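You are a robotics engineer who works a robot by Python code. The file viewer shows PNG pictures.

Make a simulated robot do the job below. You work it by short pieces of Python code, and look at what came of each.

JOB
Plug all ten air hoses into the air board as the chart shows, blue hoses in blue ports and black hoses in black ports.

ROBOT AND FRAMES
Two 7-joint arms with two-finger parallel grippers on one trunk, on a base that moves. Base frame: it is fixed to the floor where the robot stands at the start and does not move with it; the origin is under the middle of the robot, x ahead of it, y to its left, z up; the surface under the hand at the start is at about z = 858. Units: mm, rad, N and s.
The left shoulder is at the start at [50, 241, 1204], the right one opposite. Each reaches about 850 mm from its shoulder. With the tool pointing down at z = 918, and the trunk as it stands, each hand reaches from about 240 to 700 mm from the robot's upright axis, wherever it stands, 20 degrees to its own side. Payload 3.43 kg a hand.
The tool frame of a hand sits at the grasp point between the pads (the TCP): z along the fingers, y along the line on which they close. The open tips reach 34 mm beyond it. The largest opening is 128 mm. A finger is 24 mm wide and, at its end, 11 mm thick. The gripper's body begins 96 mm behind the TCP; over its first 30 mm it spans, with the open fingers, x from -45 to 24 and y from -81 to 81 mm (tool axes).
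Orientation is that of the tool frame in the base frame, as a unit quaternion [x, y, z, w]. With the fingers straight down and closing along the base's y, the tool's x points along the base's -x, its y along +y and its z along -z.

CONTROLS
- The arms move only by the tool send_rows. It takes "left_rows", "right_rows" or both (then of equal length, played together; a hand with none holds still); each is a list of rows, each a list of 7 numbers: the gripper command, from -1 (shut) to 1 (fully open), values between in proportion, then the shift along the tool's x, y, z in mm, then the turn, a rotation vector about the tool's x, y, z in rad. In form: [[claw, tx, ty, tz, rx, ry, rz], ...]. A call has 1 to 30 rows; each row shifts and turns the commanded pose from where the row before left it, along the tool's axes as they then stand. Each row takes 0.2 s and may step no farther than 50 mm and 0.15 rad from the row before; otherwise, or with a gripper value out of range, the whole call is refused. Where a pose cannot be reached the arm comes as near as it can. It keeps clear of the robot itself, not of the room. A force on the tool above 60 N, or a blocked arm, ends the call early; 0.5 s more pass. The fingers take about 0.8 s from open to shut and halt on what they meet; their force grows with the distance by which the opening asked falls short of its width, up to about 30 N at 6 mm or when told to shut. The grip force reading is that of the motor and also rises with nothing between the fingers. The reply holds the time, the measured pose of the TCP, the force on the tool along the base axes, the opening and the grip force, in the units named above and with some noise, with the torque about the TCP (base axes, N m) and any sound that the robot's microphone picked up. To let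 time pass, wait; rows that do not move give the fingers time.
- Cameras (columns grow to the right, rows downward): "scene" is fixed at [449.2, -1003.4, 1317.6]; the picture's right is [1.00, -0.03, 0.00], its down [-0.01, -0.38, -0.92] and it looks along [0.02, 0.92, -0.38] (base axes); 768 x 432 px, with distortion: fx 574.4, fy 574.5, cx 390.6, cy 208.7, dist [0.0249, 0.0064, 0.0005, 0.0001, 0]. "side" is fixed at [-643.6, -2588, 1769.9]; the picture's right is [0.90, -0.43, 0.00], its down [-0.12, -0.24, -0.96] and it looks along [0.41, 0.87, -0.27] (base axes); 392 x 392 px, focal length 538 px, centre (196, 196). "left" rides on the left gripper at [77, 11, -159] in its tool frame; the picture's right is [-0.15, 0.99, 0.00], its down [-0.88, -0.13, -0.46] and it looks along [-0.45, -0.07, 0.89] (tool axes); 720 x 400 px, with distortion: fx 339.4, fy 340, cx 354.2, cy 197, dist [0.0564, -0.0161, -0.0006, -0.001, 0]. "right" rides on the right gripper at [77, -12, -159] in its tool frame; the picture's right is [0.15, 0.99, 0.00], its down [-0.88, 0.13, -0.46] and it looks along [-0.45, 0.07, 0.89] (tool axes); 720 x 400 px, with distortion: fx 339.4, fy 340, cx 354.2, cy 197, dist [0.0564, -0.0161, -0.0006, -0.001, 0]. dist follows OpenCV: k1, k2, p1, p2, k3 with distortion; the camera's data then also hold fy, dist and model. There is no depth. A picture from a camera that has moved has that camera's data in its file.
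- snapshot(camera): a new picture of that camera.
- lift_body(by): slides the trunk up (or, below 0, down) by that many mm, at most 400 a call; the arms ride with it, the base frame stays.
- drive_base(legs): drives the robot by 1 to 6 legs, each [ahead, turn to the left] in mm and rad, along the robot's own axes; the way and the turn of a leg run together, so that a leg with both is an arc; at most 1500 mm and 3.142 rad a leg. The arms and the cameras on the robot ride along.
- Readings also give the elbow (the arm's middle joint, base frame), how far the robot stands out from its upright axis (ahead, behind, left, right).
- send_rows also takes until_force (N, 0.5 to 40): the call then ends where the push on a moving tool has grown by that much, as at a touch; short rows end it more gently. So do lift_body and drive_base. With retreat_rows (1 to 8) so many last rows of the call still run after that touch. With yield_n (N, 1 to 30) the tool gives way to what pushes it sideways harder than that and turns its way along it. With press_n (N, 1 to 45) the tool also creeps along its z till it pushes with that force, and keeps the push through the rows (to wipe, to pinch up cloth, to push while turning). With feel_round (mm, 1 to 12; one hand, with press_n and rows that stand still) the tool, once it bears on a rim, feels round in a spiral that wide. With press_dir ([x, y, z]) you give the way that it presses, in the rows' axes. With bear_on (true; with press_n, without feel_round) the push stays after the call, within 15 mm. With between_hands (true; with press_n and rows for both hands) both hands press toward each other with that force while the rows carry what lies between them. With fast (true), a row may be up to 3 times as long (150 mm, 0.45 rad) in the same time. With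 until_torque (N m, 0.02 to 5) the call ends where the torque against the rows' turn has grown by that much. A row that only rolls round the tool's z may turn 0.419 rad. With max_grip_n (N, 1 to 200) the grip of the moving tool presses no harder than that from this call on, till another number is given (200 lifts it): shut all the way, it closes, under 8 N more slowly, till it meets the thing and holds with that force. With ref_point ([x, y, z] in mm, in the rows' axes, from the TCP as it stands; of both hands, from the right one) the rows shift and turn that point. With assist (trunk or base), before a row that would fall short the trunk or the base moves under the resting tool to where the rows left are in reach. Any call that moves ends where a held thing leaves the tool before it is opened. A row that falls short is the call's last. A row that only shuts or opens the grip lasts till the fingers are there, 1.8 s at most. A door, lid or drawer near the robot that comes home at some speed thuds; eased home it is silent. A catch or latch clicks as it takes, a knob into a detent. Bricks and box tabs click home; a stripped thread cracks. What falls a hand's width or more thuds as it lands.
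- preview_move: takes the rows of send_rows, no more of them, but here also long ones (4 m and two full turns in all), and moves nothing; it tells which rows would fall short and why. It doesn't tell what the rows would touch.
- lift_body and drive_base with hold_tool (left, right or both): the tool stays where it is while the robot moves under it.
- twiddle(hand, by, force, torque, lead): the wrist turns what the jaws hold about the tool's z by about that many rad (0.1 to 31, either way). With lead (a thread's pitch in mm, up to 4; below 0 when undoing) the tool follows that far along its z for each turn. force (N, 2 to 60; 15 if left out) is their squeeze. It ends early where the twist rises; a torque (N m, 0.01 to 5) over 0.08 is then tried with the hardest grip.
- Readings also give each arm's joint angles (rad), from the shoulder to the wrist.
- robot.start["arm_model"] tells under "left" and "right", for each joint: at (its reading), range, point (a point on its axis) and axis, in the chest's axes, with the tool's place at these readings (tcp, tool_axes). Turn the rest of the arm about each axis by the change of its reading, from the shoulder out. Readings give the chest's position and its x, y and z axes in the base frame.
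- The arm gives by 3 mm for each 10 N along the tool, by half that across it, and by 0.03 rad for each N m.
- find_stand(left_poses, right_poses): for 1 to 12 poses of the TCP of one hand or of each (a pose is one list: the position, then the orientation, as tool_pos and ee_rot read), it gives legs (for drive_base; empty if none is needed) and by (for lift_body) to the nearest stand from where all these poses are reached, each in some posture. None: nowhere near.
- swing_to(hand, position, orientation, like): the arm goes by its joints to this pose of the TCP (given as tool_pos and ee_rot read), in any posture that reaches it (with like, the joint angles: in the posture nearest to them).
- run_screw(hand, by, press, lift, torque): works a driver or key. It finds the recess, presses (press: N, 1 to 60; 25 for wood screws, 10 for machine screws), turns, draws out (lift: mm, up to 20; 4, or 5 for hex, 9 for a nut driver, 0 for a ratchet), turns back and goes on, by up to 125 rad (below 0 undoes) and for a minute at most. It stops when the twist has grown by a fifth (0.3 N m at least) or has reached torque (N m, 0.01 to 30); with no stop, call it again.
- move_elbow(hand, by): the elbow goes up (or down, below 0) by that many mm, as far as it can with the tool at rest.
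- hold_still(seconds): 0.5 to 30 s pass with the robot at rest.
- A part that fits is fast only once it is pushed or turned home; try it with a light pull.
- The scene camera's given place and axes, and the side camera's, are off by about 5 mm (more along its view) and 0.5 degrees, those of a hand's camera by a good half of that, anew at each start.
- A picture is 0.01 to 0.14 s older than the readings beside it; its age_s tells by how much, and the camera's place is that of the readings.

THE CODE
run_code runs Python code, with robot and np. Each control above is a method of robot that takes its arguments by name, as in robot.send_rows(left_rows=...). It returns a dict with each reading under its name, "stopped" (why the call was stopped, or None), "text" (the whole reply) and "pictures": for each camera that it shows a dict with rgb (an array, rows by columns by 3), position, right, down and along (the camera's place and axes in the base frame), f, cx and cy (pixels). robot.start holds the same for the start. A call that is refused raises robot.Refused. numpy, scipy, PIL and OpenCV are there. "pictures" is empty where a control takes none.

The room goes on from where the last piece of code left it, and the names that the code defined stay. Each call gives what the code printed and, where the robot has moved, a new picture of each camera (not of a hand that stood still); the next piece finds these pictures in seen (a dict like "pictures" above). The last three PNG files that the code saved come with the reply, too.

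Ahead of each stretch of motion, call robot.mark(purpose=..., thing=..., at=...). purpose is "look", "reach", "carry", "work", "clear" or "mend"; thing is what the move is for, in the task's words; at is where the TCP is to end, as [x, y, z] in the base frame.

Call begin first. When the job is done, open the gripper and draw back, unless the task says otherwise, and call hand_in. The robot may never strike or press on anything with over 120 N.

Request:
begin()

```text
The code runs in /workdir/runs/start0.
time: 0.0
left_tool_pos: [375.7, 229.5, 1199.0]
left_ee_rot: [0.0, 1.0, -0.001, 0.0]
left_force: [-0.6, 0.0, 0.5]
left_ft_torque: [-0.02, 0.0, -0.02]
left_opening: 128.2
left_grip_force: 0.0
left_joint angles: [2.182, 0.876, -1.566, 1.848, 2.1, -1.904, 1.065]
left_elbow: [226.6, 467.2, 1326.1]
right_tool_pos: [433.4, -77.5, 1086.7]
right_ee_rot: [0.0, 1.0, 0.0, 0.0]
right_force: [-0.1, 0.3, -0.9]
right_ft_torque: [-0.05, 0.02, 0.04]
right_opening: 128.0
right_grip_force: 0.0
right_joint angles: [1.658, 0.417, -1.304, 1.696, -1.449, 1.859, -1.834]
right_elbow: [340.3, -353.5, 1233.3]
trunk travel left (down, up): [-375.0, 26.0]
robot x, y, heading: [0.3, -2.3, 0.0]
stands out: [479.0, 280.0, 528.0, 413.0]
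chest position: [0.6, 1.0, 1203.3]
chest axes: [[1.0, 0.0, 0.0], [0.0, 1.0, 0.0], [0.0, 0.0, 1.0]]
at 0 s; pictures: scene, right, left, side
```

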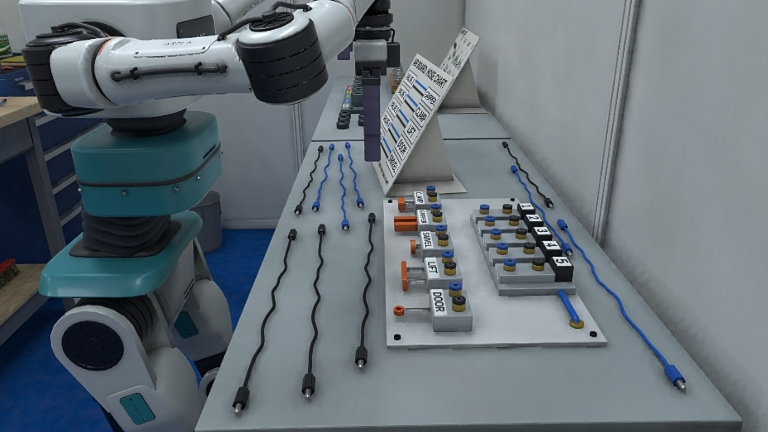

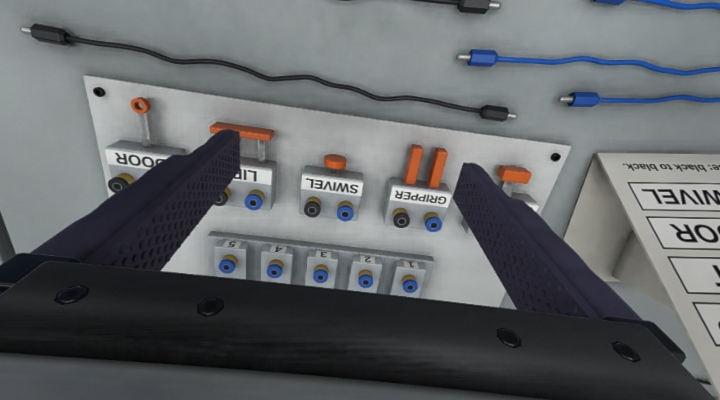

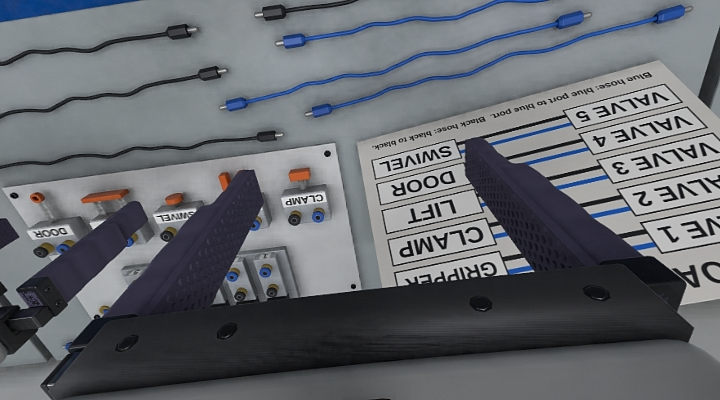

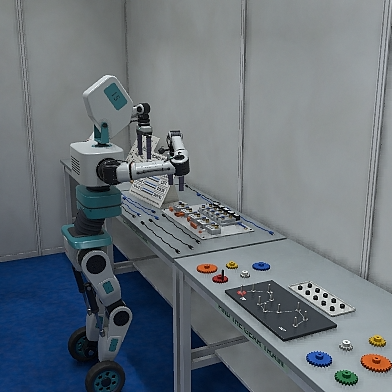

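```python
import numpy as np, cv2, json
from PIL import Image
print(robot.start.keys())
for k,p in robot.start['pictures'].items():
    print(k,{a:(b if a!='rgb' else b.shape) for a,b in p.items()})
print(robot.start['arm_model'])
print([m for m in dir(robot) if not m.startswith('_')])
P0=robot.start['pictures']
def crop(p,box,s,name):
    im=Image.fromarray(p['rgb']).crop(box)
    im=im.resize((int(im.width*s),int(im.height*s)),Image.LANCZOS); im.save(name)
crop(P0['scene'],(360,20,700,360),4,'a.png')
Image.fromarray(P0['left']['rgb']).rotate(180).resize((1800,1000),Image.LANCZOS).save('b.png')
Image.fromarray(P0['right']['rgb']).rotate(180).resize((1800,1000),Image.LANCZOS).save('c.png')
```

```text
dict_keys(['stopped', 'text', 'time', 'left_tool_pos', 'left_ee_rot', 'left_force', 'left_ft_torque', 'left_opening', 'left_grip_force', 'left_joint angles', 'left_elbow', 'right_tool_pos', 'right_ee_rot', 'right_force', 'right_ft_torque', 'right_opening', 'right_grip_force', 'right_joint angles', 'right_elbow', 'trunk travel left (down, up)', 'robot x, y, heading', 'stands out', 'chest position', 'chest axes', 'pictures', 'arm_model'])
scene {'position': array([  449.2, -1003.4,  1317.6]), 'right': array([ 0.9997, -0.026 ,  0.    ]), 'down': array([-0.0099, -0.3823, -0.924 ]), 'along': array([ 0.024 ,  0.9237, -0.3825]), 'f': 574.4, 'cx': 390.6, 'cy': 208.7, 'fy': 574.5, 'dist': array([0.0249, 0.0064, 0.0005, 0.0001, 0.    ]), 'model': 'radial', 'age_s': 0.086, 'rgb': (432, 768, 3)}
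right {'position': array([ 357. ,  -89.4, 1243.7]), 'right': array([-0.1467,  0.9892, -0.0015]), 'down': array([0.8799, 0.1312, 0.4567]), 'along': array([ 0.4518,  0.0657, -0.8896]), 'f': 339.4, 'cx': 354.2, 'cy': 197.0, 'fy': 340.0, 'dist': array([ 0.0564, -0.0161, -0.0006, -0.001 ,  0.    ]), 'model': 'radial', 'age_s': 0.036, 'rgb': (400, 720, 3)}
left {'position': array([ 299.9,  241.1, 1356.7]), 'right': array([ 0.146 ,  0.9892, -0.0021]), 'down': array([ 0.8809, -0.129 ,  0.4553]), 'along': array([ 0.4502, -0.0682, -0.8903]), 'f': 339.4, 'cx': 354.2, 'cy': 197.0, 'fy': 340.0, 'dist': array([ 0.0564, -0.0161, -0.0006, -0.001 ,  0.    ]), 'model': 'radial', 'age_s': 0.041, 'rgb': (400, 720, 3)}
side {'position': array([ -643.6, -2588. ,  1769.9]), 'right': array([ 0.9044, -0.4267,  0.    ]), 'down': array([-0.1154, -0.2445, -0.9628]), 'along': array([ 0.4108,  0.8707, -0.2704]), 'f': 538.5, 'cx': 196.0, 'cy': 196.0, 'age_s': 0.05, 'rgb': (392, 392, 3)}
{'left': {'at': [2.18236, 0.87633, -1.56486, 1.84761, 2.09998, -1.90346, 1.065], 'range': [[-1.15192, 2.96706], [-0.40143, 2.56563], [-2.56563, 2.56563], [0.03491, 2.51327], [-2.86234, 2.86234], [-2.00713, 2.00713], [-3.00197, 3.00197]], 'point': [[50.0, 176.7, 0.0], [50.0, 241.1, 0.0], [98.7, 312.6, 34.2], [224.9, 466.6, 122.8], [282.5, 398.6, 163.9], [376.0, 230.2, 230.9], [376.0, 230.0, 175.9]], 'axis': [[0.0, -1.0, 0.0], [-0.5742, 0.0, 0.8187], [-0.5239, -0.7684, -0.3674], [0.5779, -0.0038, -0.8161], [-0.4587, 0.8256, -0.3287], [-0.8744, -0.4852, 0.0016], [0.0003, 0.0028, 1.0]], 'slides': [False, False, False, False, False, False, False], 'tcp': [376.0, 229.5, -5.1], 'tool_axes': [[-1.0, -0.0008, 0.0003], [-0.0008, 1.0, -0.0028], [-0.0003, -0.0028, -1.0]]}, 'right': {'at': [1.65841, 0.41678, -1.30463, 1.69576, -1.44932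, 1.85878, -1.83434], 'range': [[-1.15192, 2.96706], [-0.40143, 2.56563], [-2.56563, 2.56563], [0.03491, 2.51327], [-2.86234, 2.86234], [-2.00713, 2.00713], [-3.00197, 3.00197]], 'point': [[50.0, -176.8, 0.0], [50.0, -241.2, 0.0], [134.7, -278.8, 7.4], [339.7, -349.0, 30.7], [382.7, -266.0, 60.3], [433.6, -77.1, 118.3], [433.6, -77.1, 63.3]], 'axis': [[0.0, -1.0, 0.0], [0.0875, 0.0, -0.9962], [0.9109, -0.4049, 0.08], [-0.1905, -0.2406, 0.9517], [0.2498, 0.9257, 0.284], [-0.9655, 0.2605, 0.0], [0.0, 0.0, -1.0]], 'slides': [False, False, False, False, False, False, False], 'tcp': [433.6, -77.1, -117.7], 'tool_axes': [[-1.0, 0.0, 0.0], [0.0, 1.0, 0.0], [0.0, 0.0, -1.0]]}}
['Refused', 'start']
at 0 s; pictures: a.png, b.png, c.png
```

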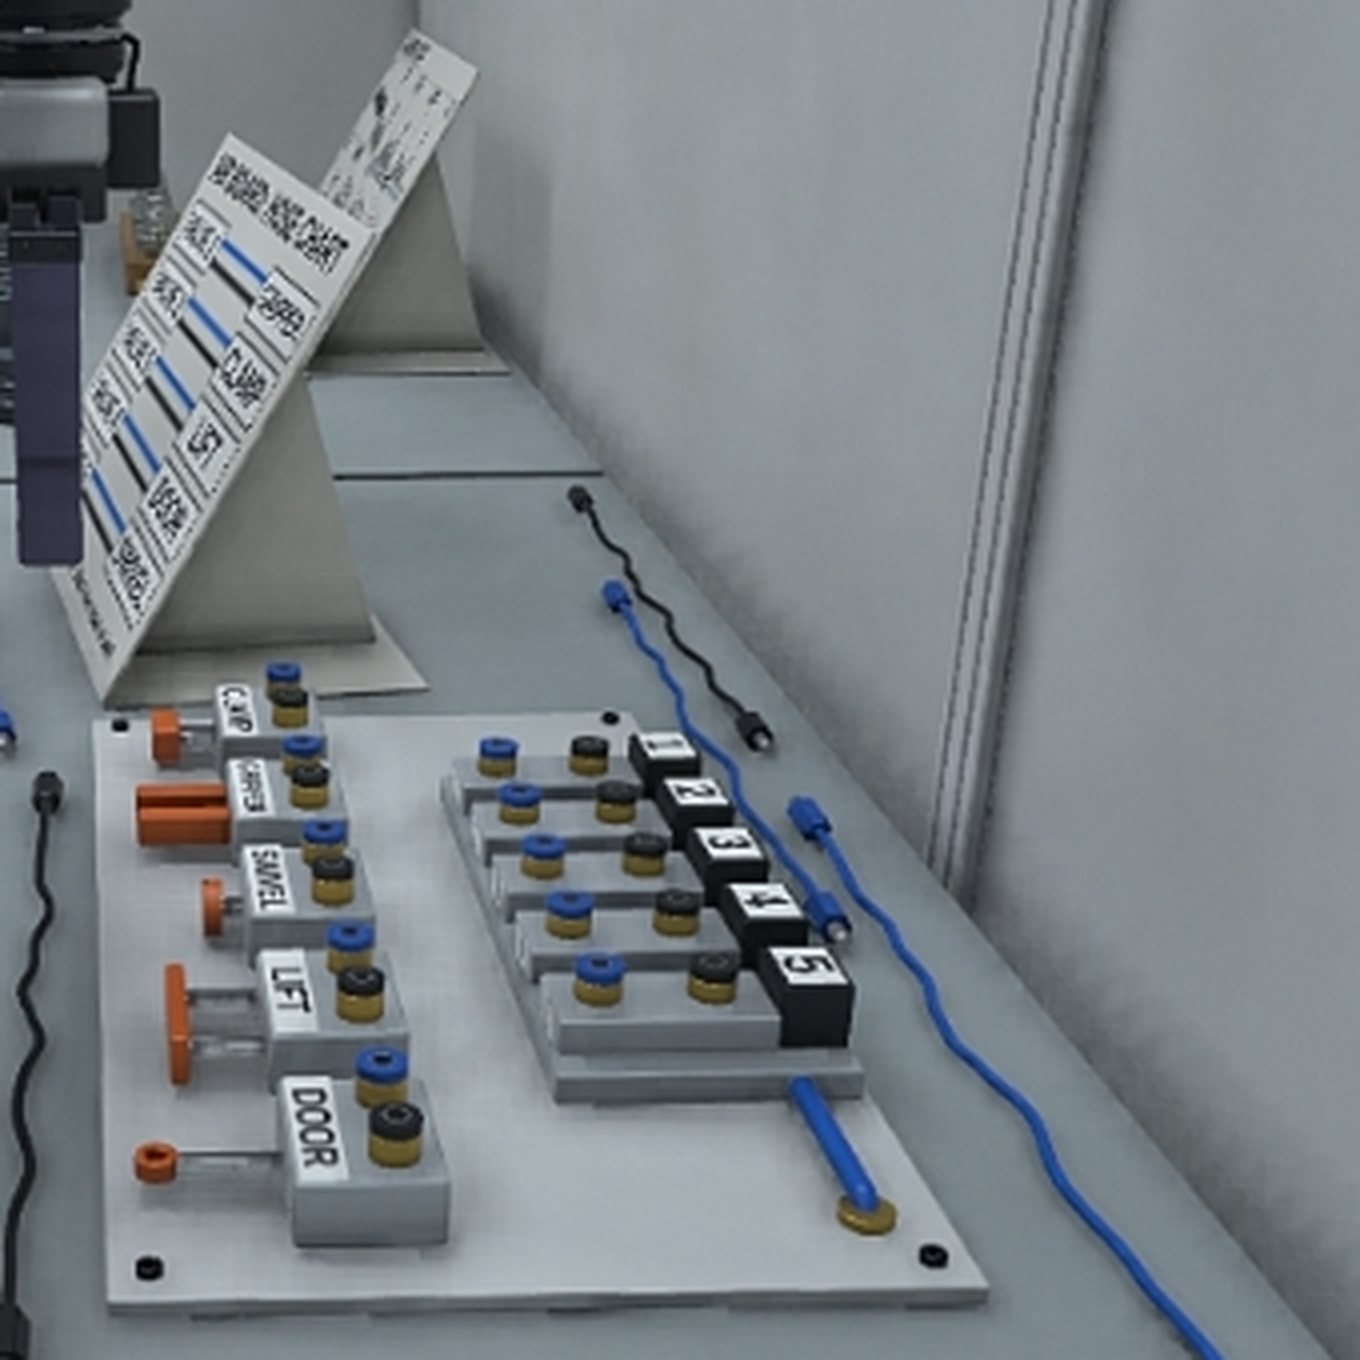

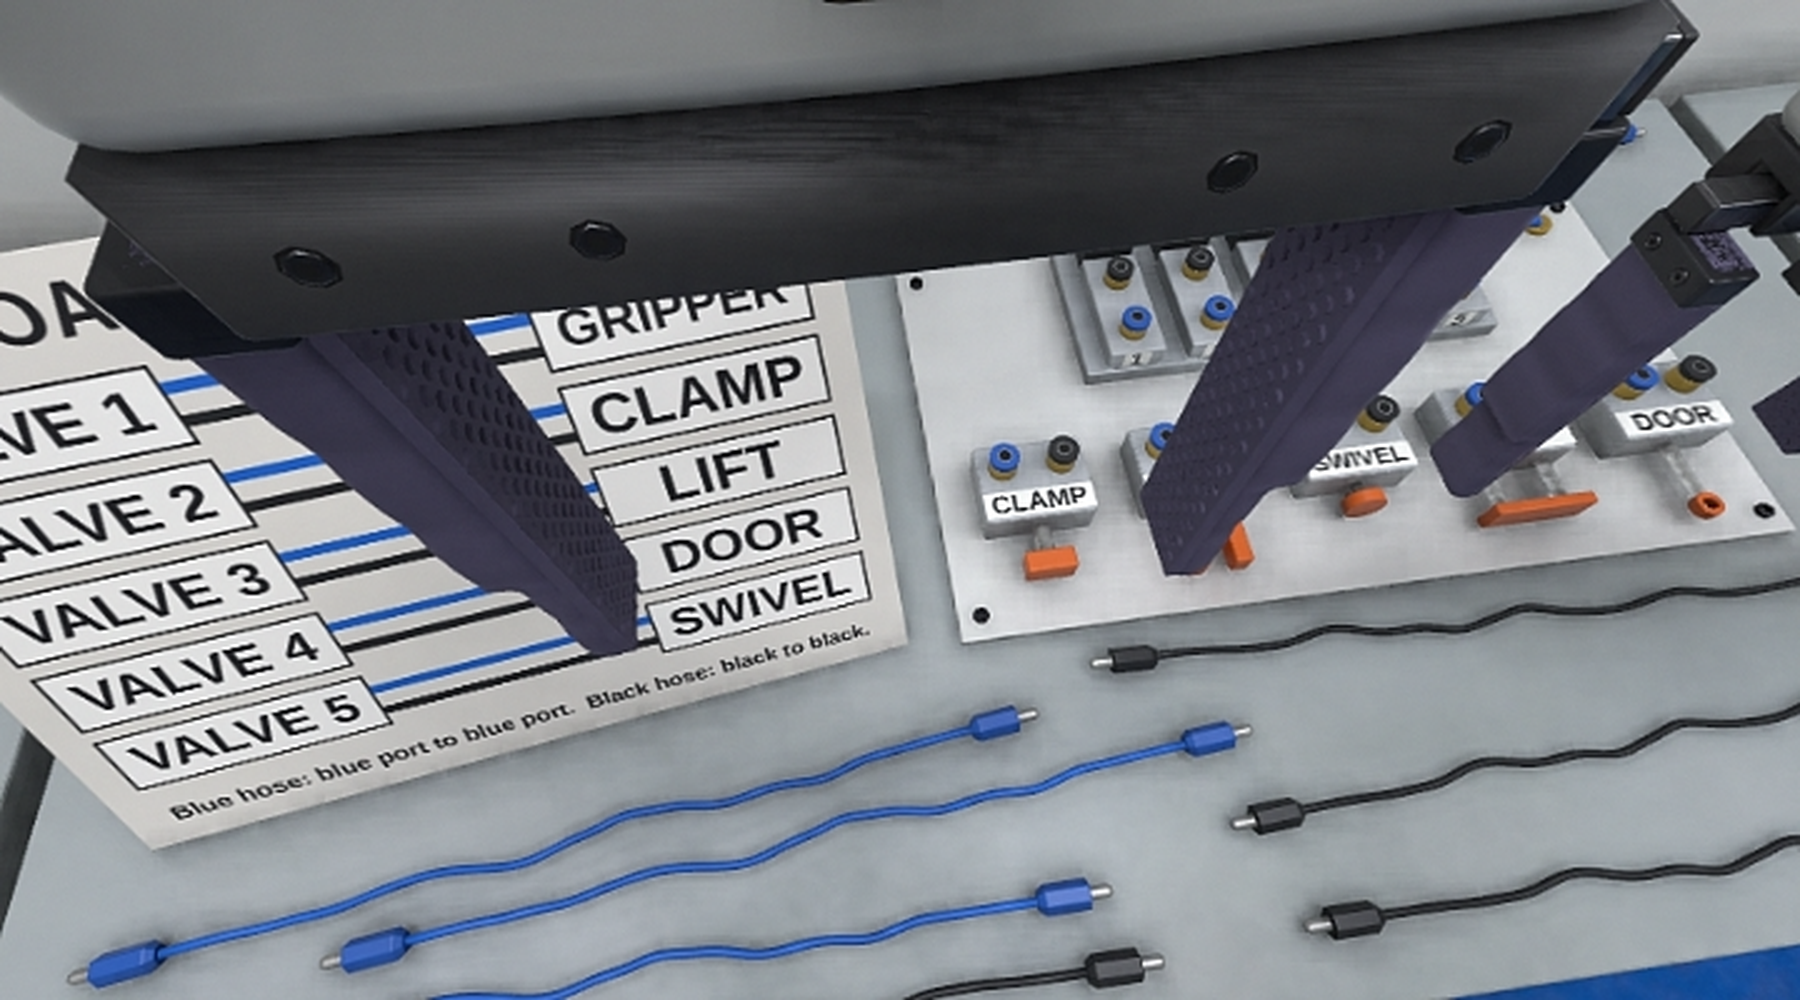

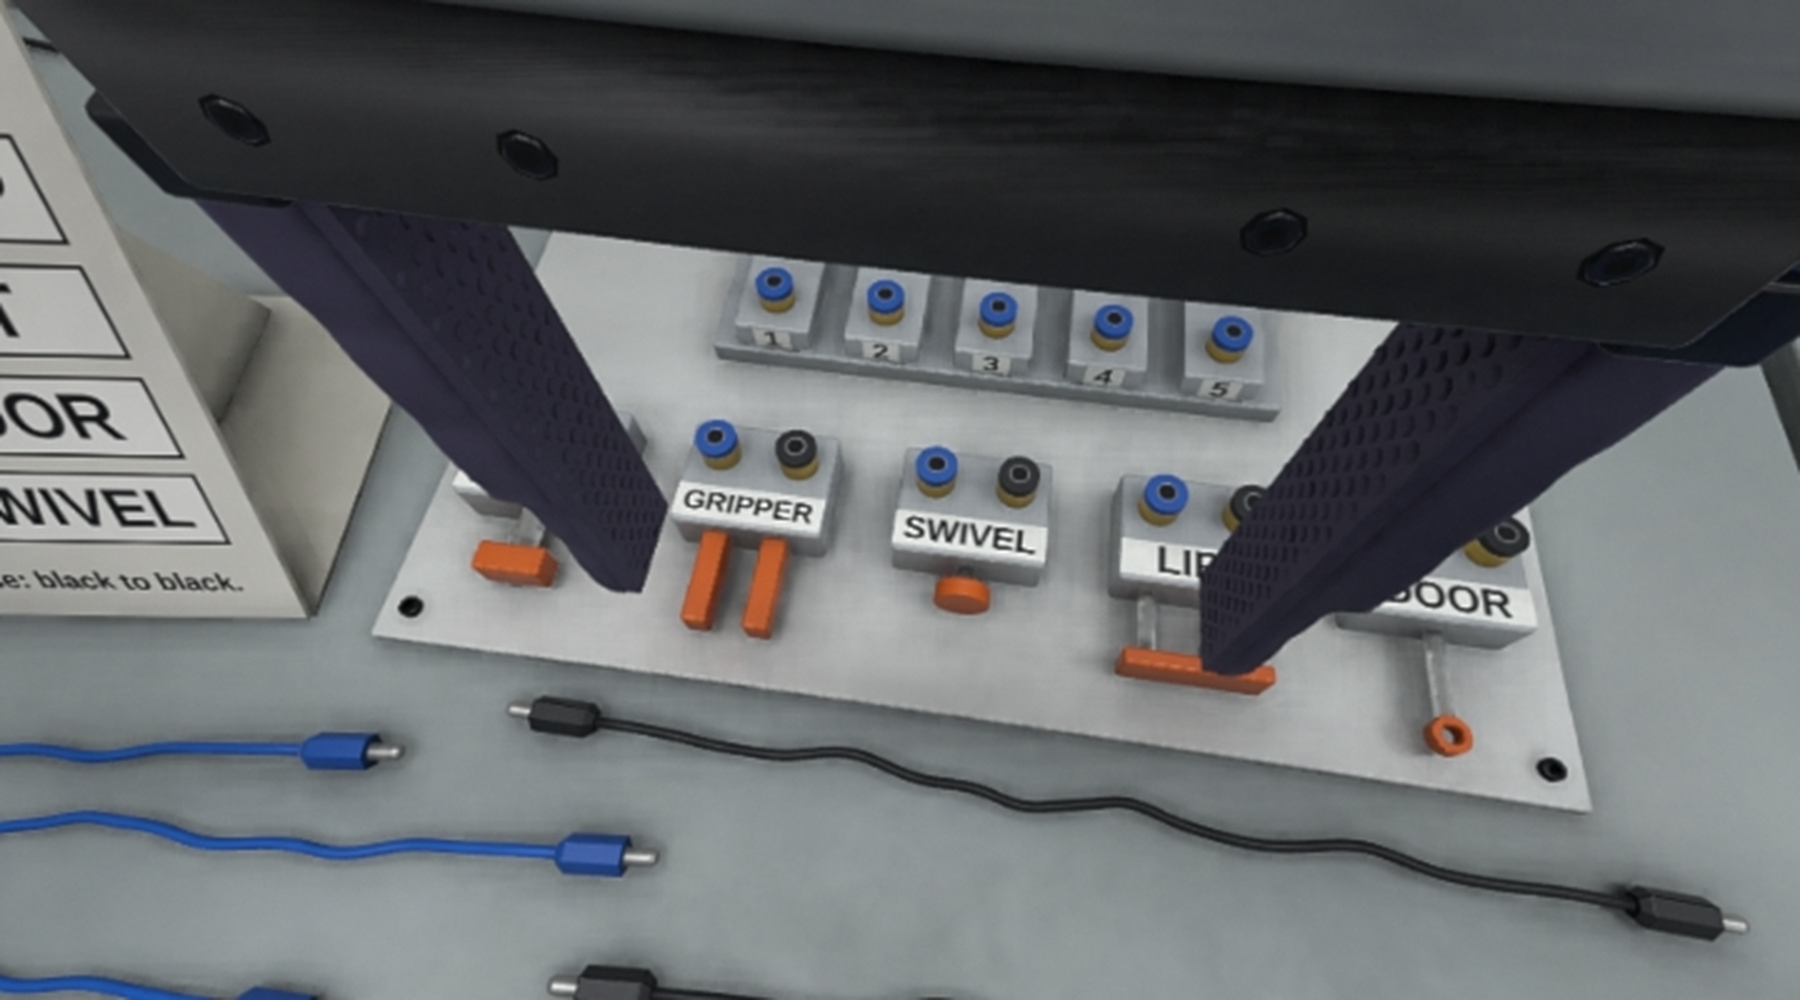

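```python
import time, datetime
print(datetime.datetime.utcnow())
from scipy.spatial.transform import Rotation as Rot
from scipy.optimize import least_squares
from PIL import ImageDraw
np.set_printoptions(precision=2,suppress=True,linewidth=160)
def camR(p):
    R=np.array([p['right'],p['down'],p['along']],float).T
    u,_,vt=np.linalg.svd(R); return u@vt
def Kmat(p): return np.array([[p['f'],0,p['cx']],[0,p.get('fy',p['f']),p['cy']],[0,0,1.]])
def dist(p): return np.array(p.get('dist',np.zeros(5)),float)
def proj(p,X):
    X=np.atleast_2d(np.array(X,float)); Xc=(X-p['position'])@camR(p)
    x=Xc[:,0]/Xc[:,2]; y=Xc[:,1]/Xc[:,2]; k1,k2,p1,p2,k3=dist(p); r2=x*x+y*y
    rad=1+k1*r2+k2*r2*r2+k3*r2**3
    xd=x*rad+2*p1*x*y+p2*(r2+2*x*x); yd=y*rad+p1*(r2+2*y*y)+2*p2*x*y
    return np.c_[p['f']*xd+p['cx'],p.get('fy',p['f'])*yd+p['cy']]
def ray(p,uv):
    n=cv2.undistortPointsIter(np.array(uv,float).reshape(-1,1,2),Kmat(p),dist(p),None,None,(3,50,1e-9)).reshape(-1,2)
    d=np.c_[n,np.ones(len(n))]@camR(p).T
    return d/np.linalg.norm(d,axis=1)[:,None]
def onz(p,uv,z):
    d=ray(p,uv); t=(z-p['position'][2])/d[:,2]
    return p['position']+d*t[:,None]
def tri(obs):
    A=np.zeros((3,3));b=np.zeros(3)
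    for p,uv in obs:
        d=ray(p,uv)[0];M=np.eye(3)-np.outer(d,d);A+=M;b+=M@p['position']
    X=np.linalg.solve(A,b)
    return X,[ (proj(p,X)[0]-uv).round(1) for p,uv in obs]
r=robot.snapshot(camera='right'); print(r.keys(), r['text'])
def snap(cam,n=1):
    ims=[];ps=[]
    for i in range(n):
        r=robot.snapshot(camera=cam); p=r['pictures'][cam]; ims.append(p['rgb'].astype(float)); ps.append(p)
    q=dict(ps[-1]); q['rgb']=np.mean(ims,0).round().astype(np.uint8)
    for k in ('position','right','down','along'): q[k]=np.mean([p[k] for p in ps],0)
    return q
S0={c:snap(c,6) for c in ('scene','left','right','side')}
for c in S0: print(c,S0[c]['position'],S0[c]['along'])
def ortho(p,x0,x1,y0,y1,z,s=2):
    # top view: picture up = +x, picture left = +y
    xs=np.arange(x1,x0,-1/s); ys=np.arange(y1,y0,-1/s)
    X,Y=np.meshgrid(xs,ys,indexing='ij'); uv=proj(p,np.c_[X.ravel(),Y.ravel(),np.full(X.size,z)]).astype(np.float32)
    return cv2.remap(p['rgb'],uv[:,0].reshape(X.shape),uv[:,1].reshape(X.shape),cv2.INTER_CUBIC)
def gridded(p,x0,x1,y0,y1,z,s=2,g=50):
    im=Image.fromarray(ortho(p,x0,x1,y0,y1,z,s)); d=ImageDraw.Draw(im)
    for x in range(int(np.ceil(x0/g))*g,int(x1),g):
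        d.line([(0,(x1-x)*s),(im.width,(x1-x)*s)],fill=(255,255,0),width=1); d.text((2,(x1-x)*s),str(x),fill=(255,0,0))
    for y in range(int(np.ceil(y0/g))*g,int(y1),g):
        d.line([((y1-y)*s,0),((y1-y)*s,im.height)],fill=(255,255,0),width=1); d.text(((y1-y)*s+2,2),str(y),fill=(255,0,0))
    return im
gridded(S0['scene'],200,900,-550,650,864,1.5).save('a.png')
gridded(S0['left'],200,900,-550,650,864,1.5).save('b.png')
gridded(S0['right'],200,900,-550,650,864,1.5).save('c.png')
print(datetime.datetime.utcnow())
```

```text
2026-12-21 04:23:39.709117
dict_keys(['stopped', 'text', 'taken', 'pictures']) taken
scene [  449.2 -1003.4  1317.6] [ 0.02  0.92 -0.38]
left [ 299.9  241.1 1356.7] [ 0.45 -0.07 -0.89]
right [ 357.   -89.4 1243.7] [ 0.45  0.07 -0.89]
side [ -643.6 -2588.   1769.9] [ 0.41  0.87 -0.27]
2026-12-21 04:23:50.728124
at 0 s; pictures: a.png, b.png, c.png
```

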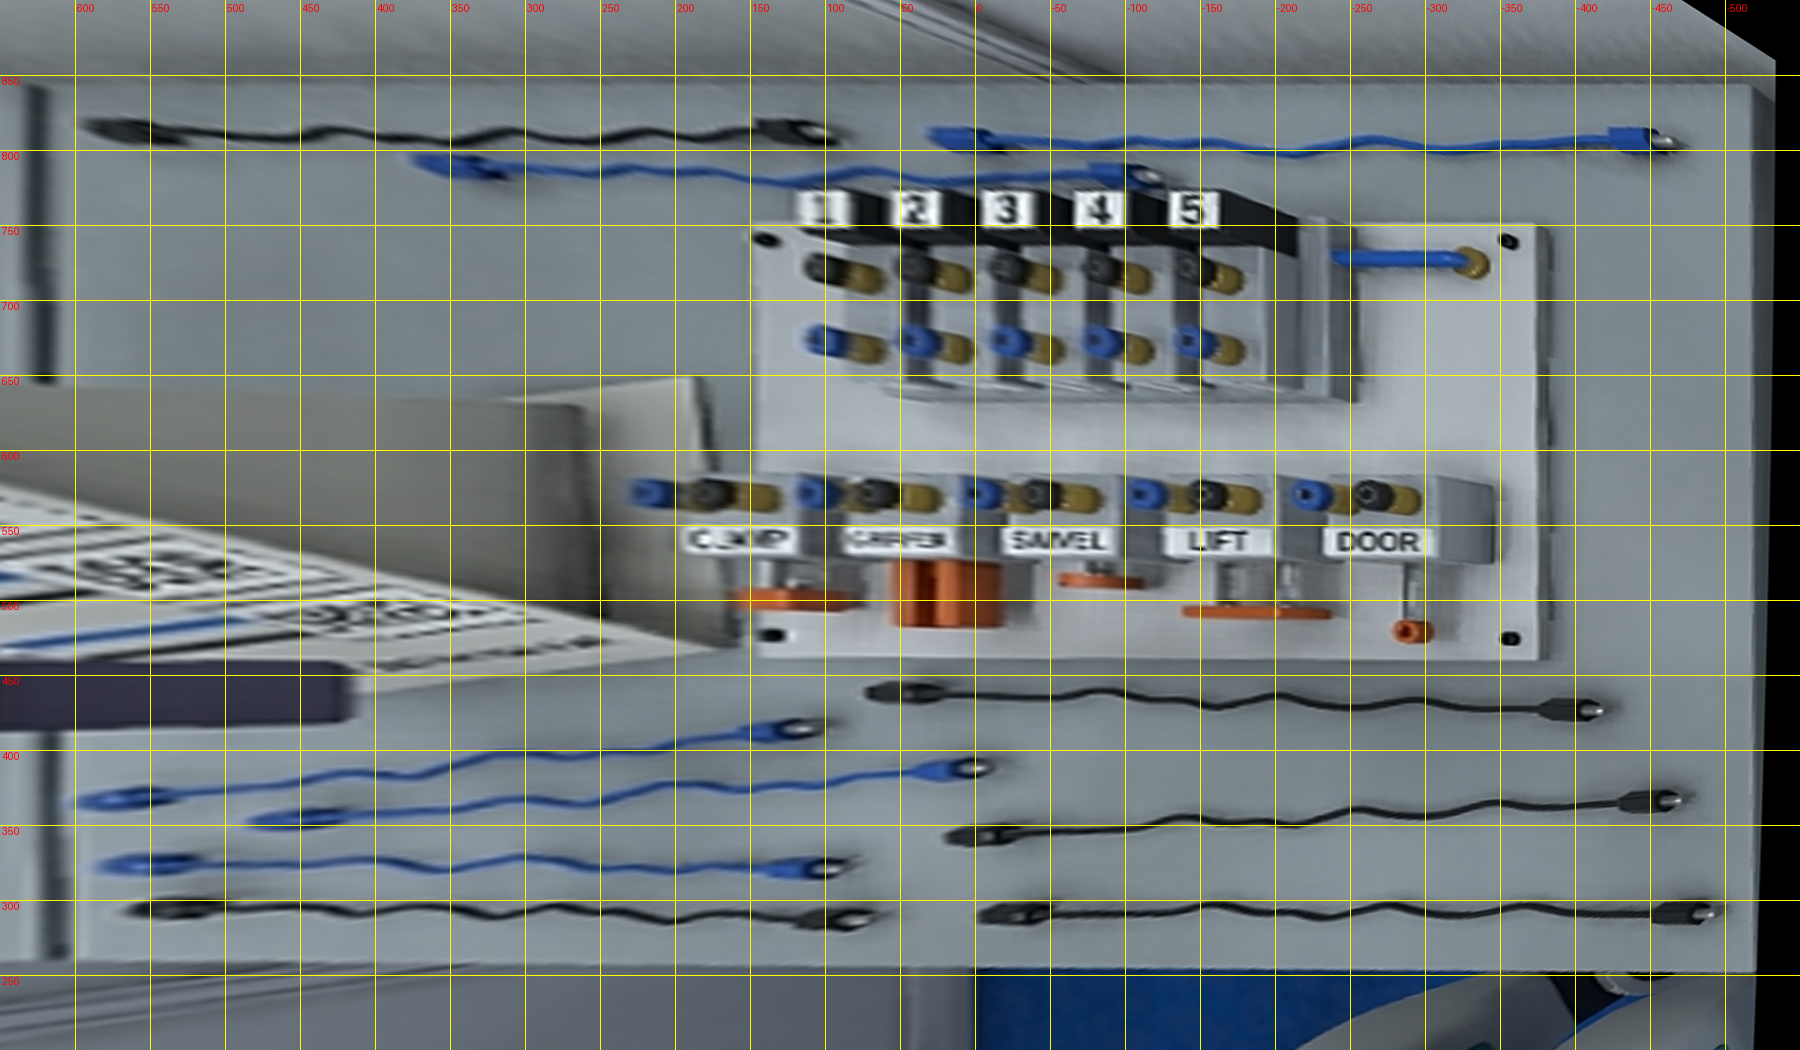

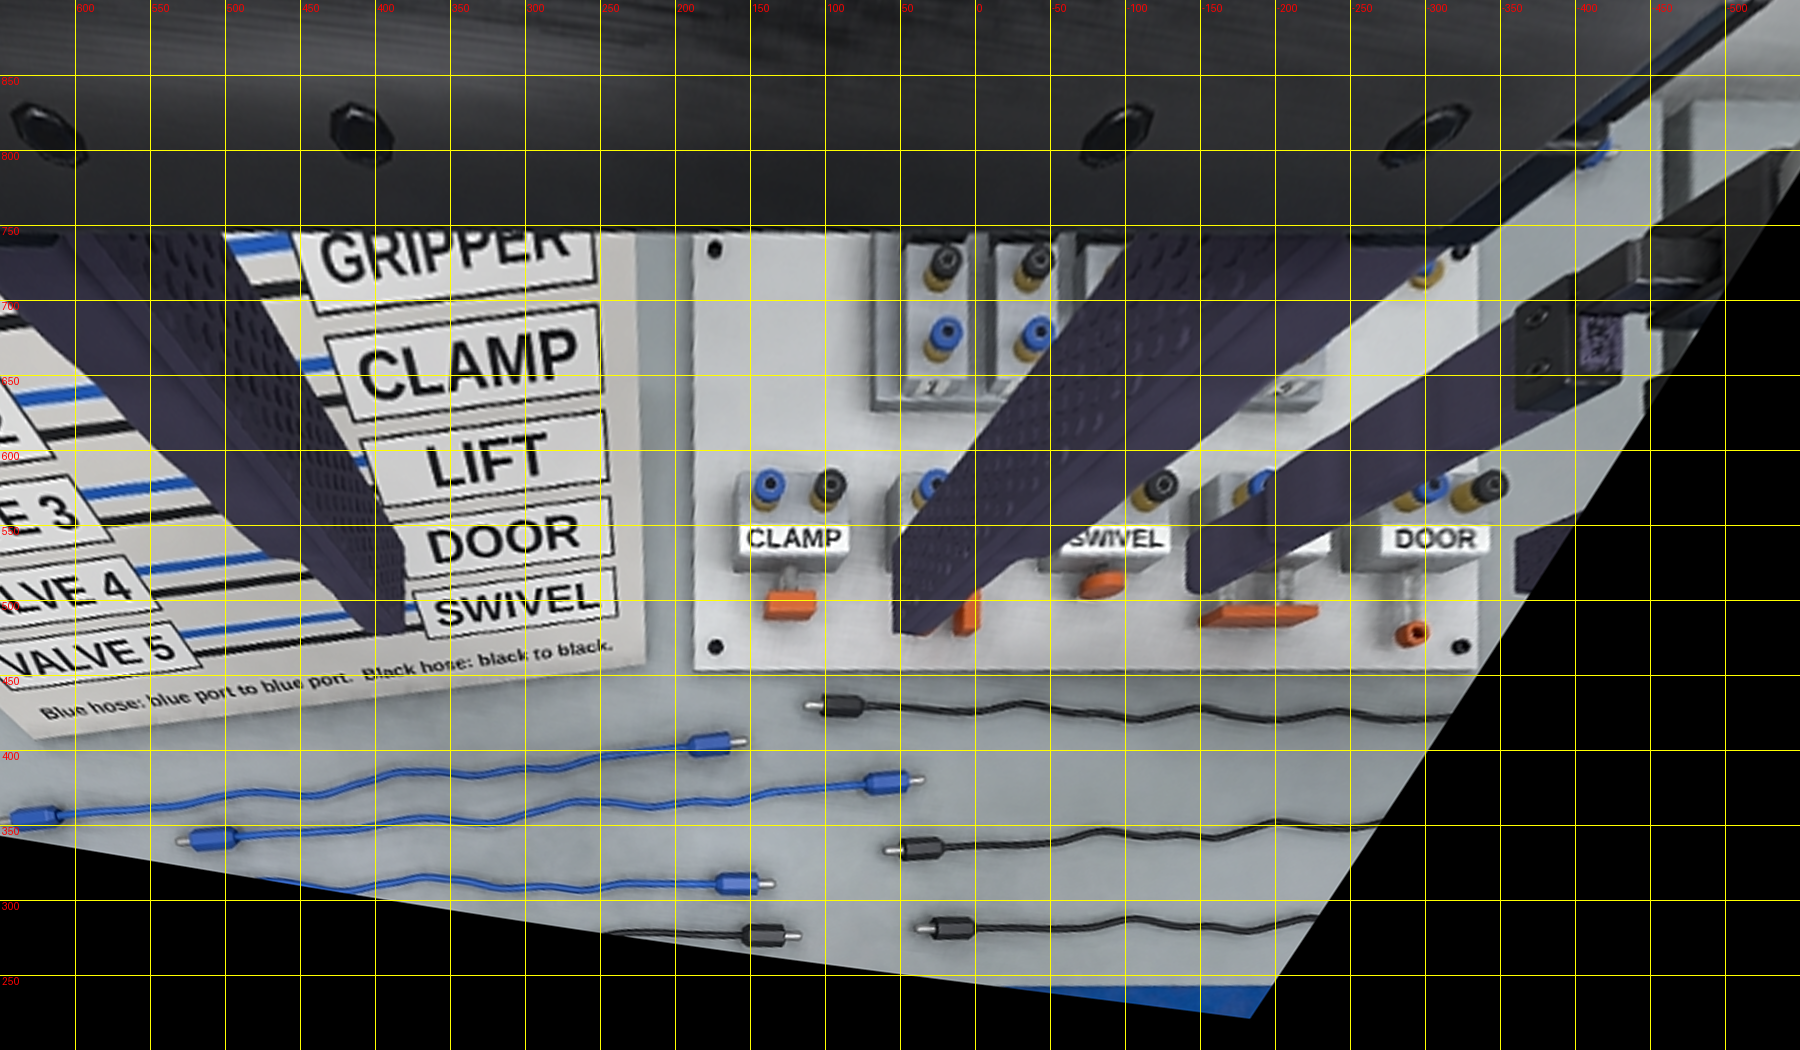

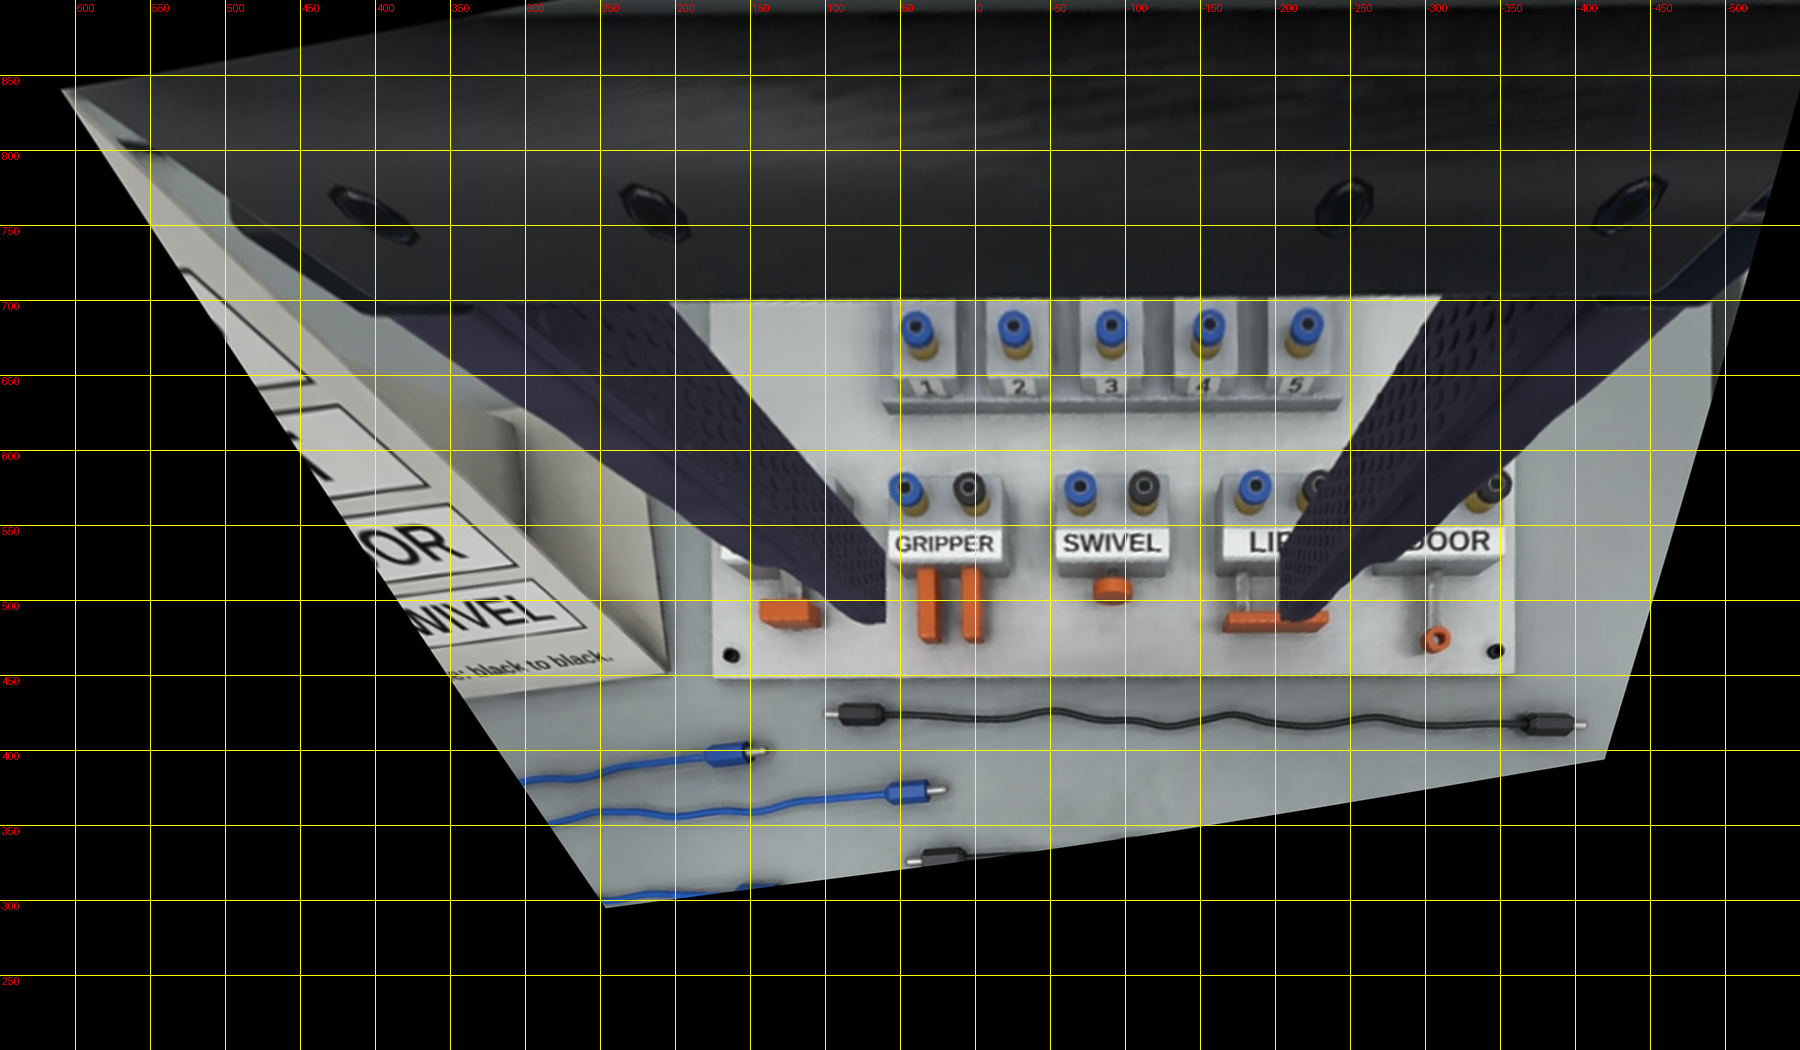

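```python
def zoom(p,box,s,name=None,marks=None,g=10):
    x0,y0,x1,y1=box
    M=np.array([[1/s,0,x0],[0,1/s,y0]])
    im=cv2.warpAffine(p['rgb'],M,(int((x1-x0)*s),int((y1-y0)*s)),flags=cv2.INTER_CUBIC|cv2.WARP_INVERSE_MAP)
    im=Image.fromarray(im); d=ImageDraw.Draw(im)
    if g:
        for x in range(int(np.ceil(x0/g))*g,int(x1),g):
            d.line([((x-x0)*s,0),((x-x0)*s,8)],fill=(255,255,0)); d.text(((x-x0)*s+2,8),str(x),fill=(255,0,0))
        for y in range(int(np.ceil(y0/g))*g,int(y1),g):
            d.line([(0,(y-y0)*s),(8,(y-y0)*s)],fill=(255,255,0)); d.text((10,(y-y0)*s-4),str(y),fill=(255,0,0))
    if marks is not None:
        for m in marks:
            u,v=(m[0]-x0)*s,(m[1]-y0)*s
            d.line([(u-5,v),(u+5,v)],fill=(255,0,0)); d.line([(u,v-5),(u,v+5)],fill=(255,0,0))
    if name: im.save(name)
    return im
zoom(S0['scene'],(380,180,610,355),7,'a.png')
zoom(S0['right'],(80,70,580,310),3.6,'b.png')
zoom(S0['left'],(0,130,380,320),4.7,'c.png')
```

```text
at 0 s; pictures: a.png, b.png, c.png
```

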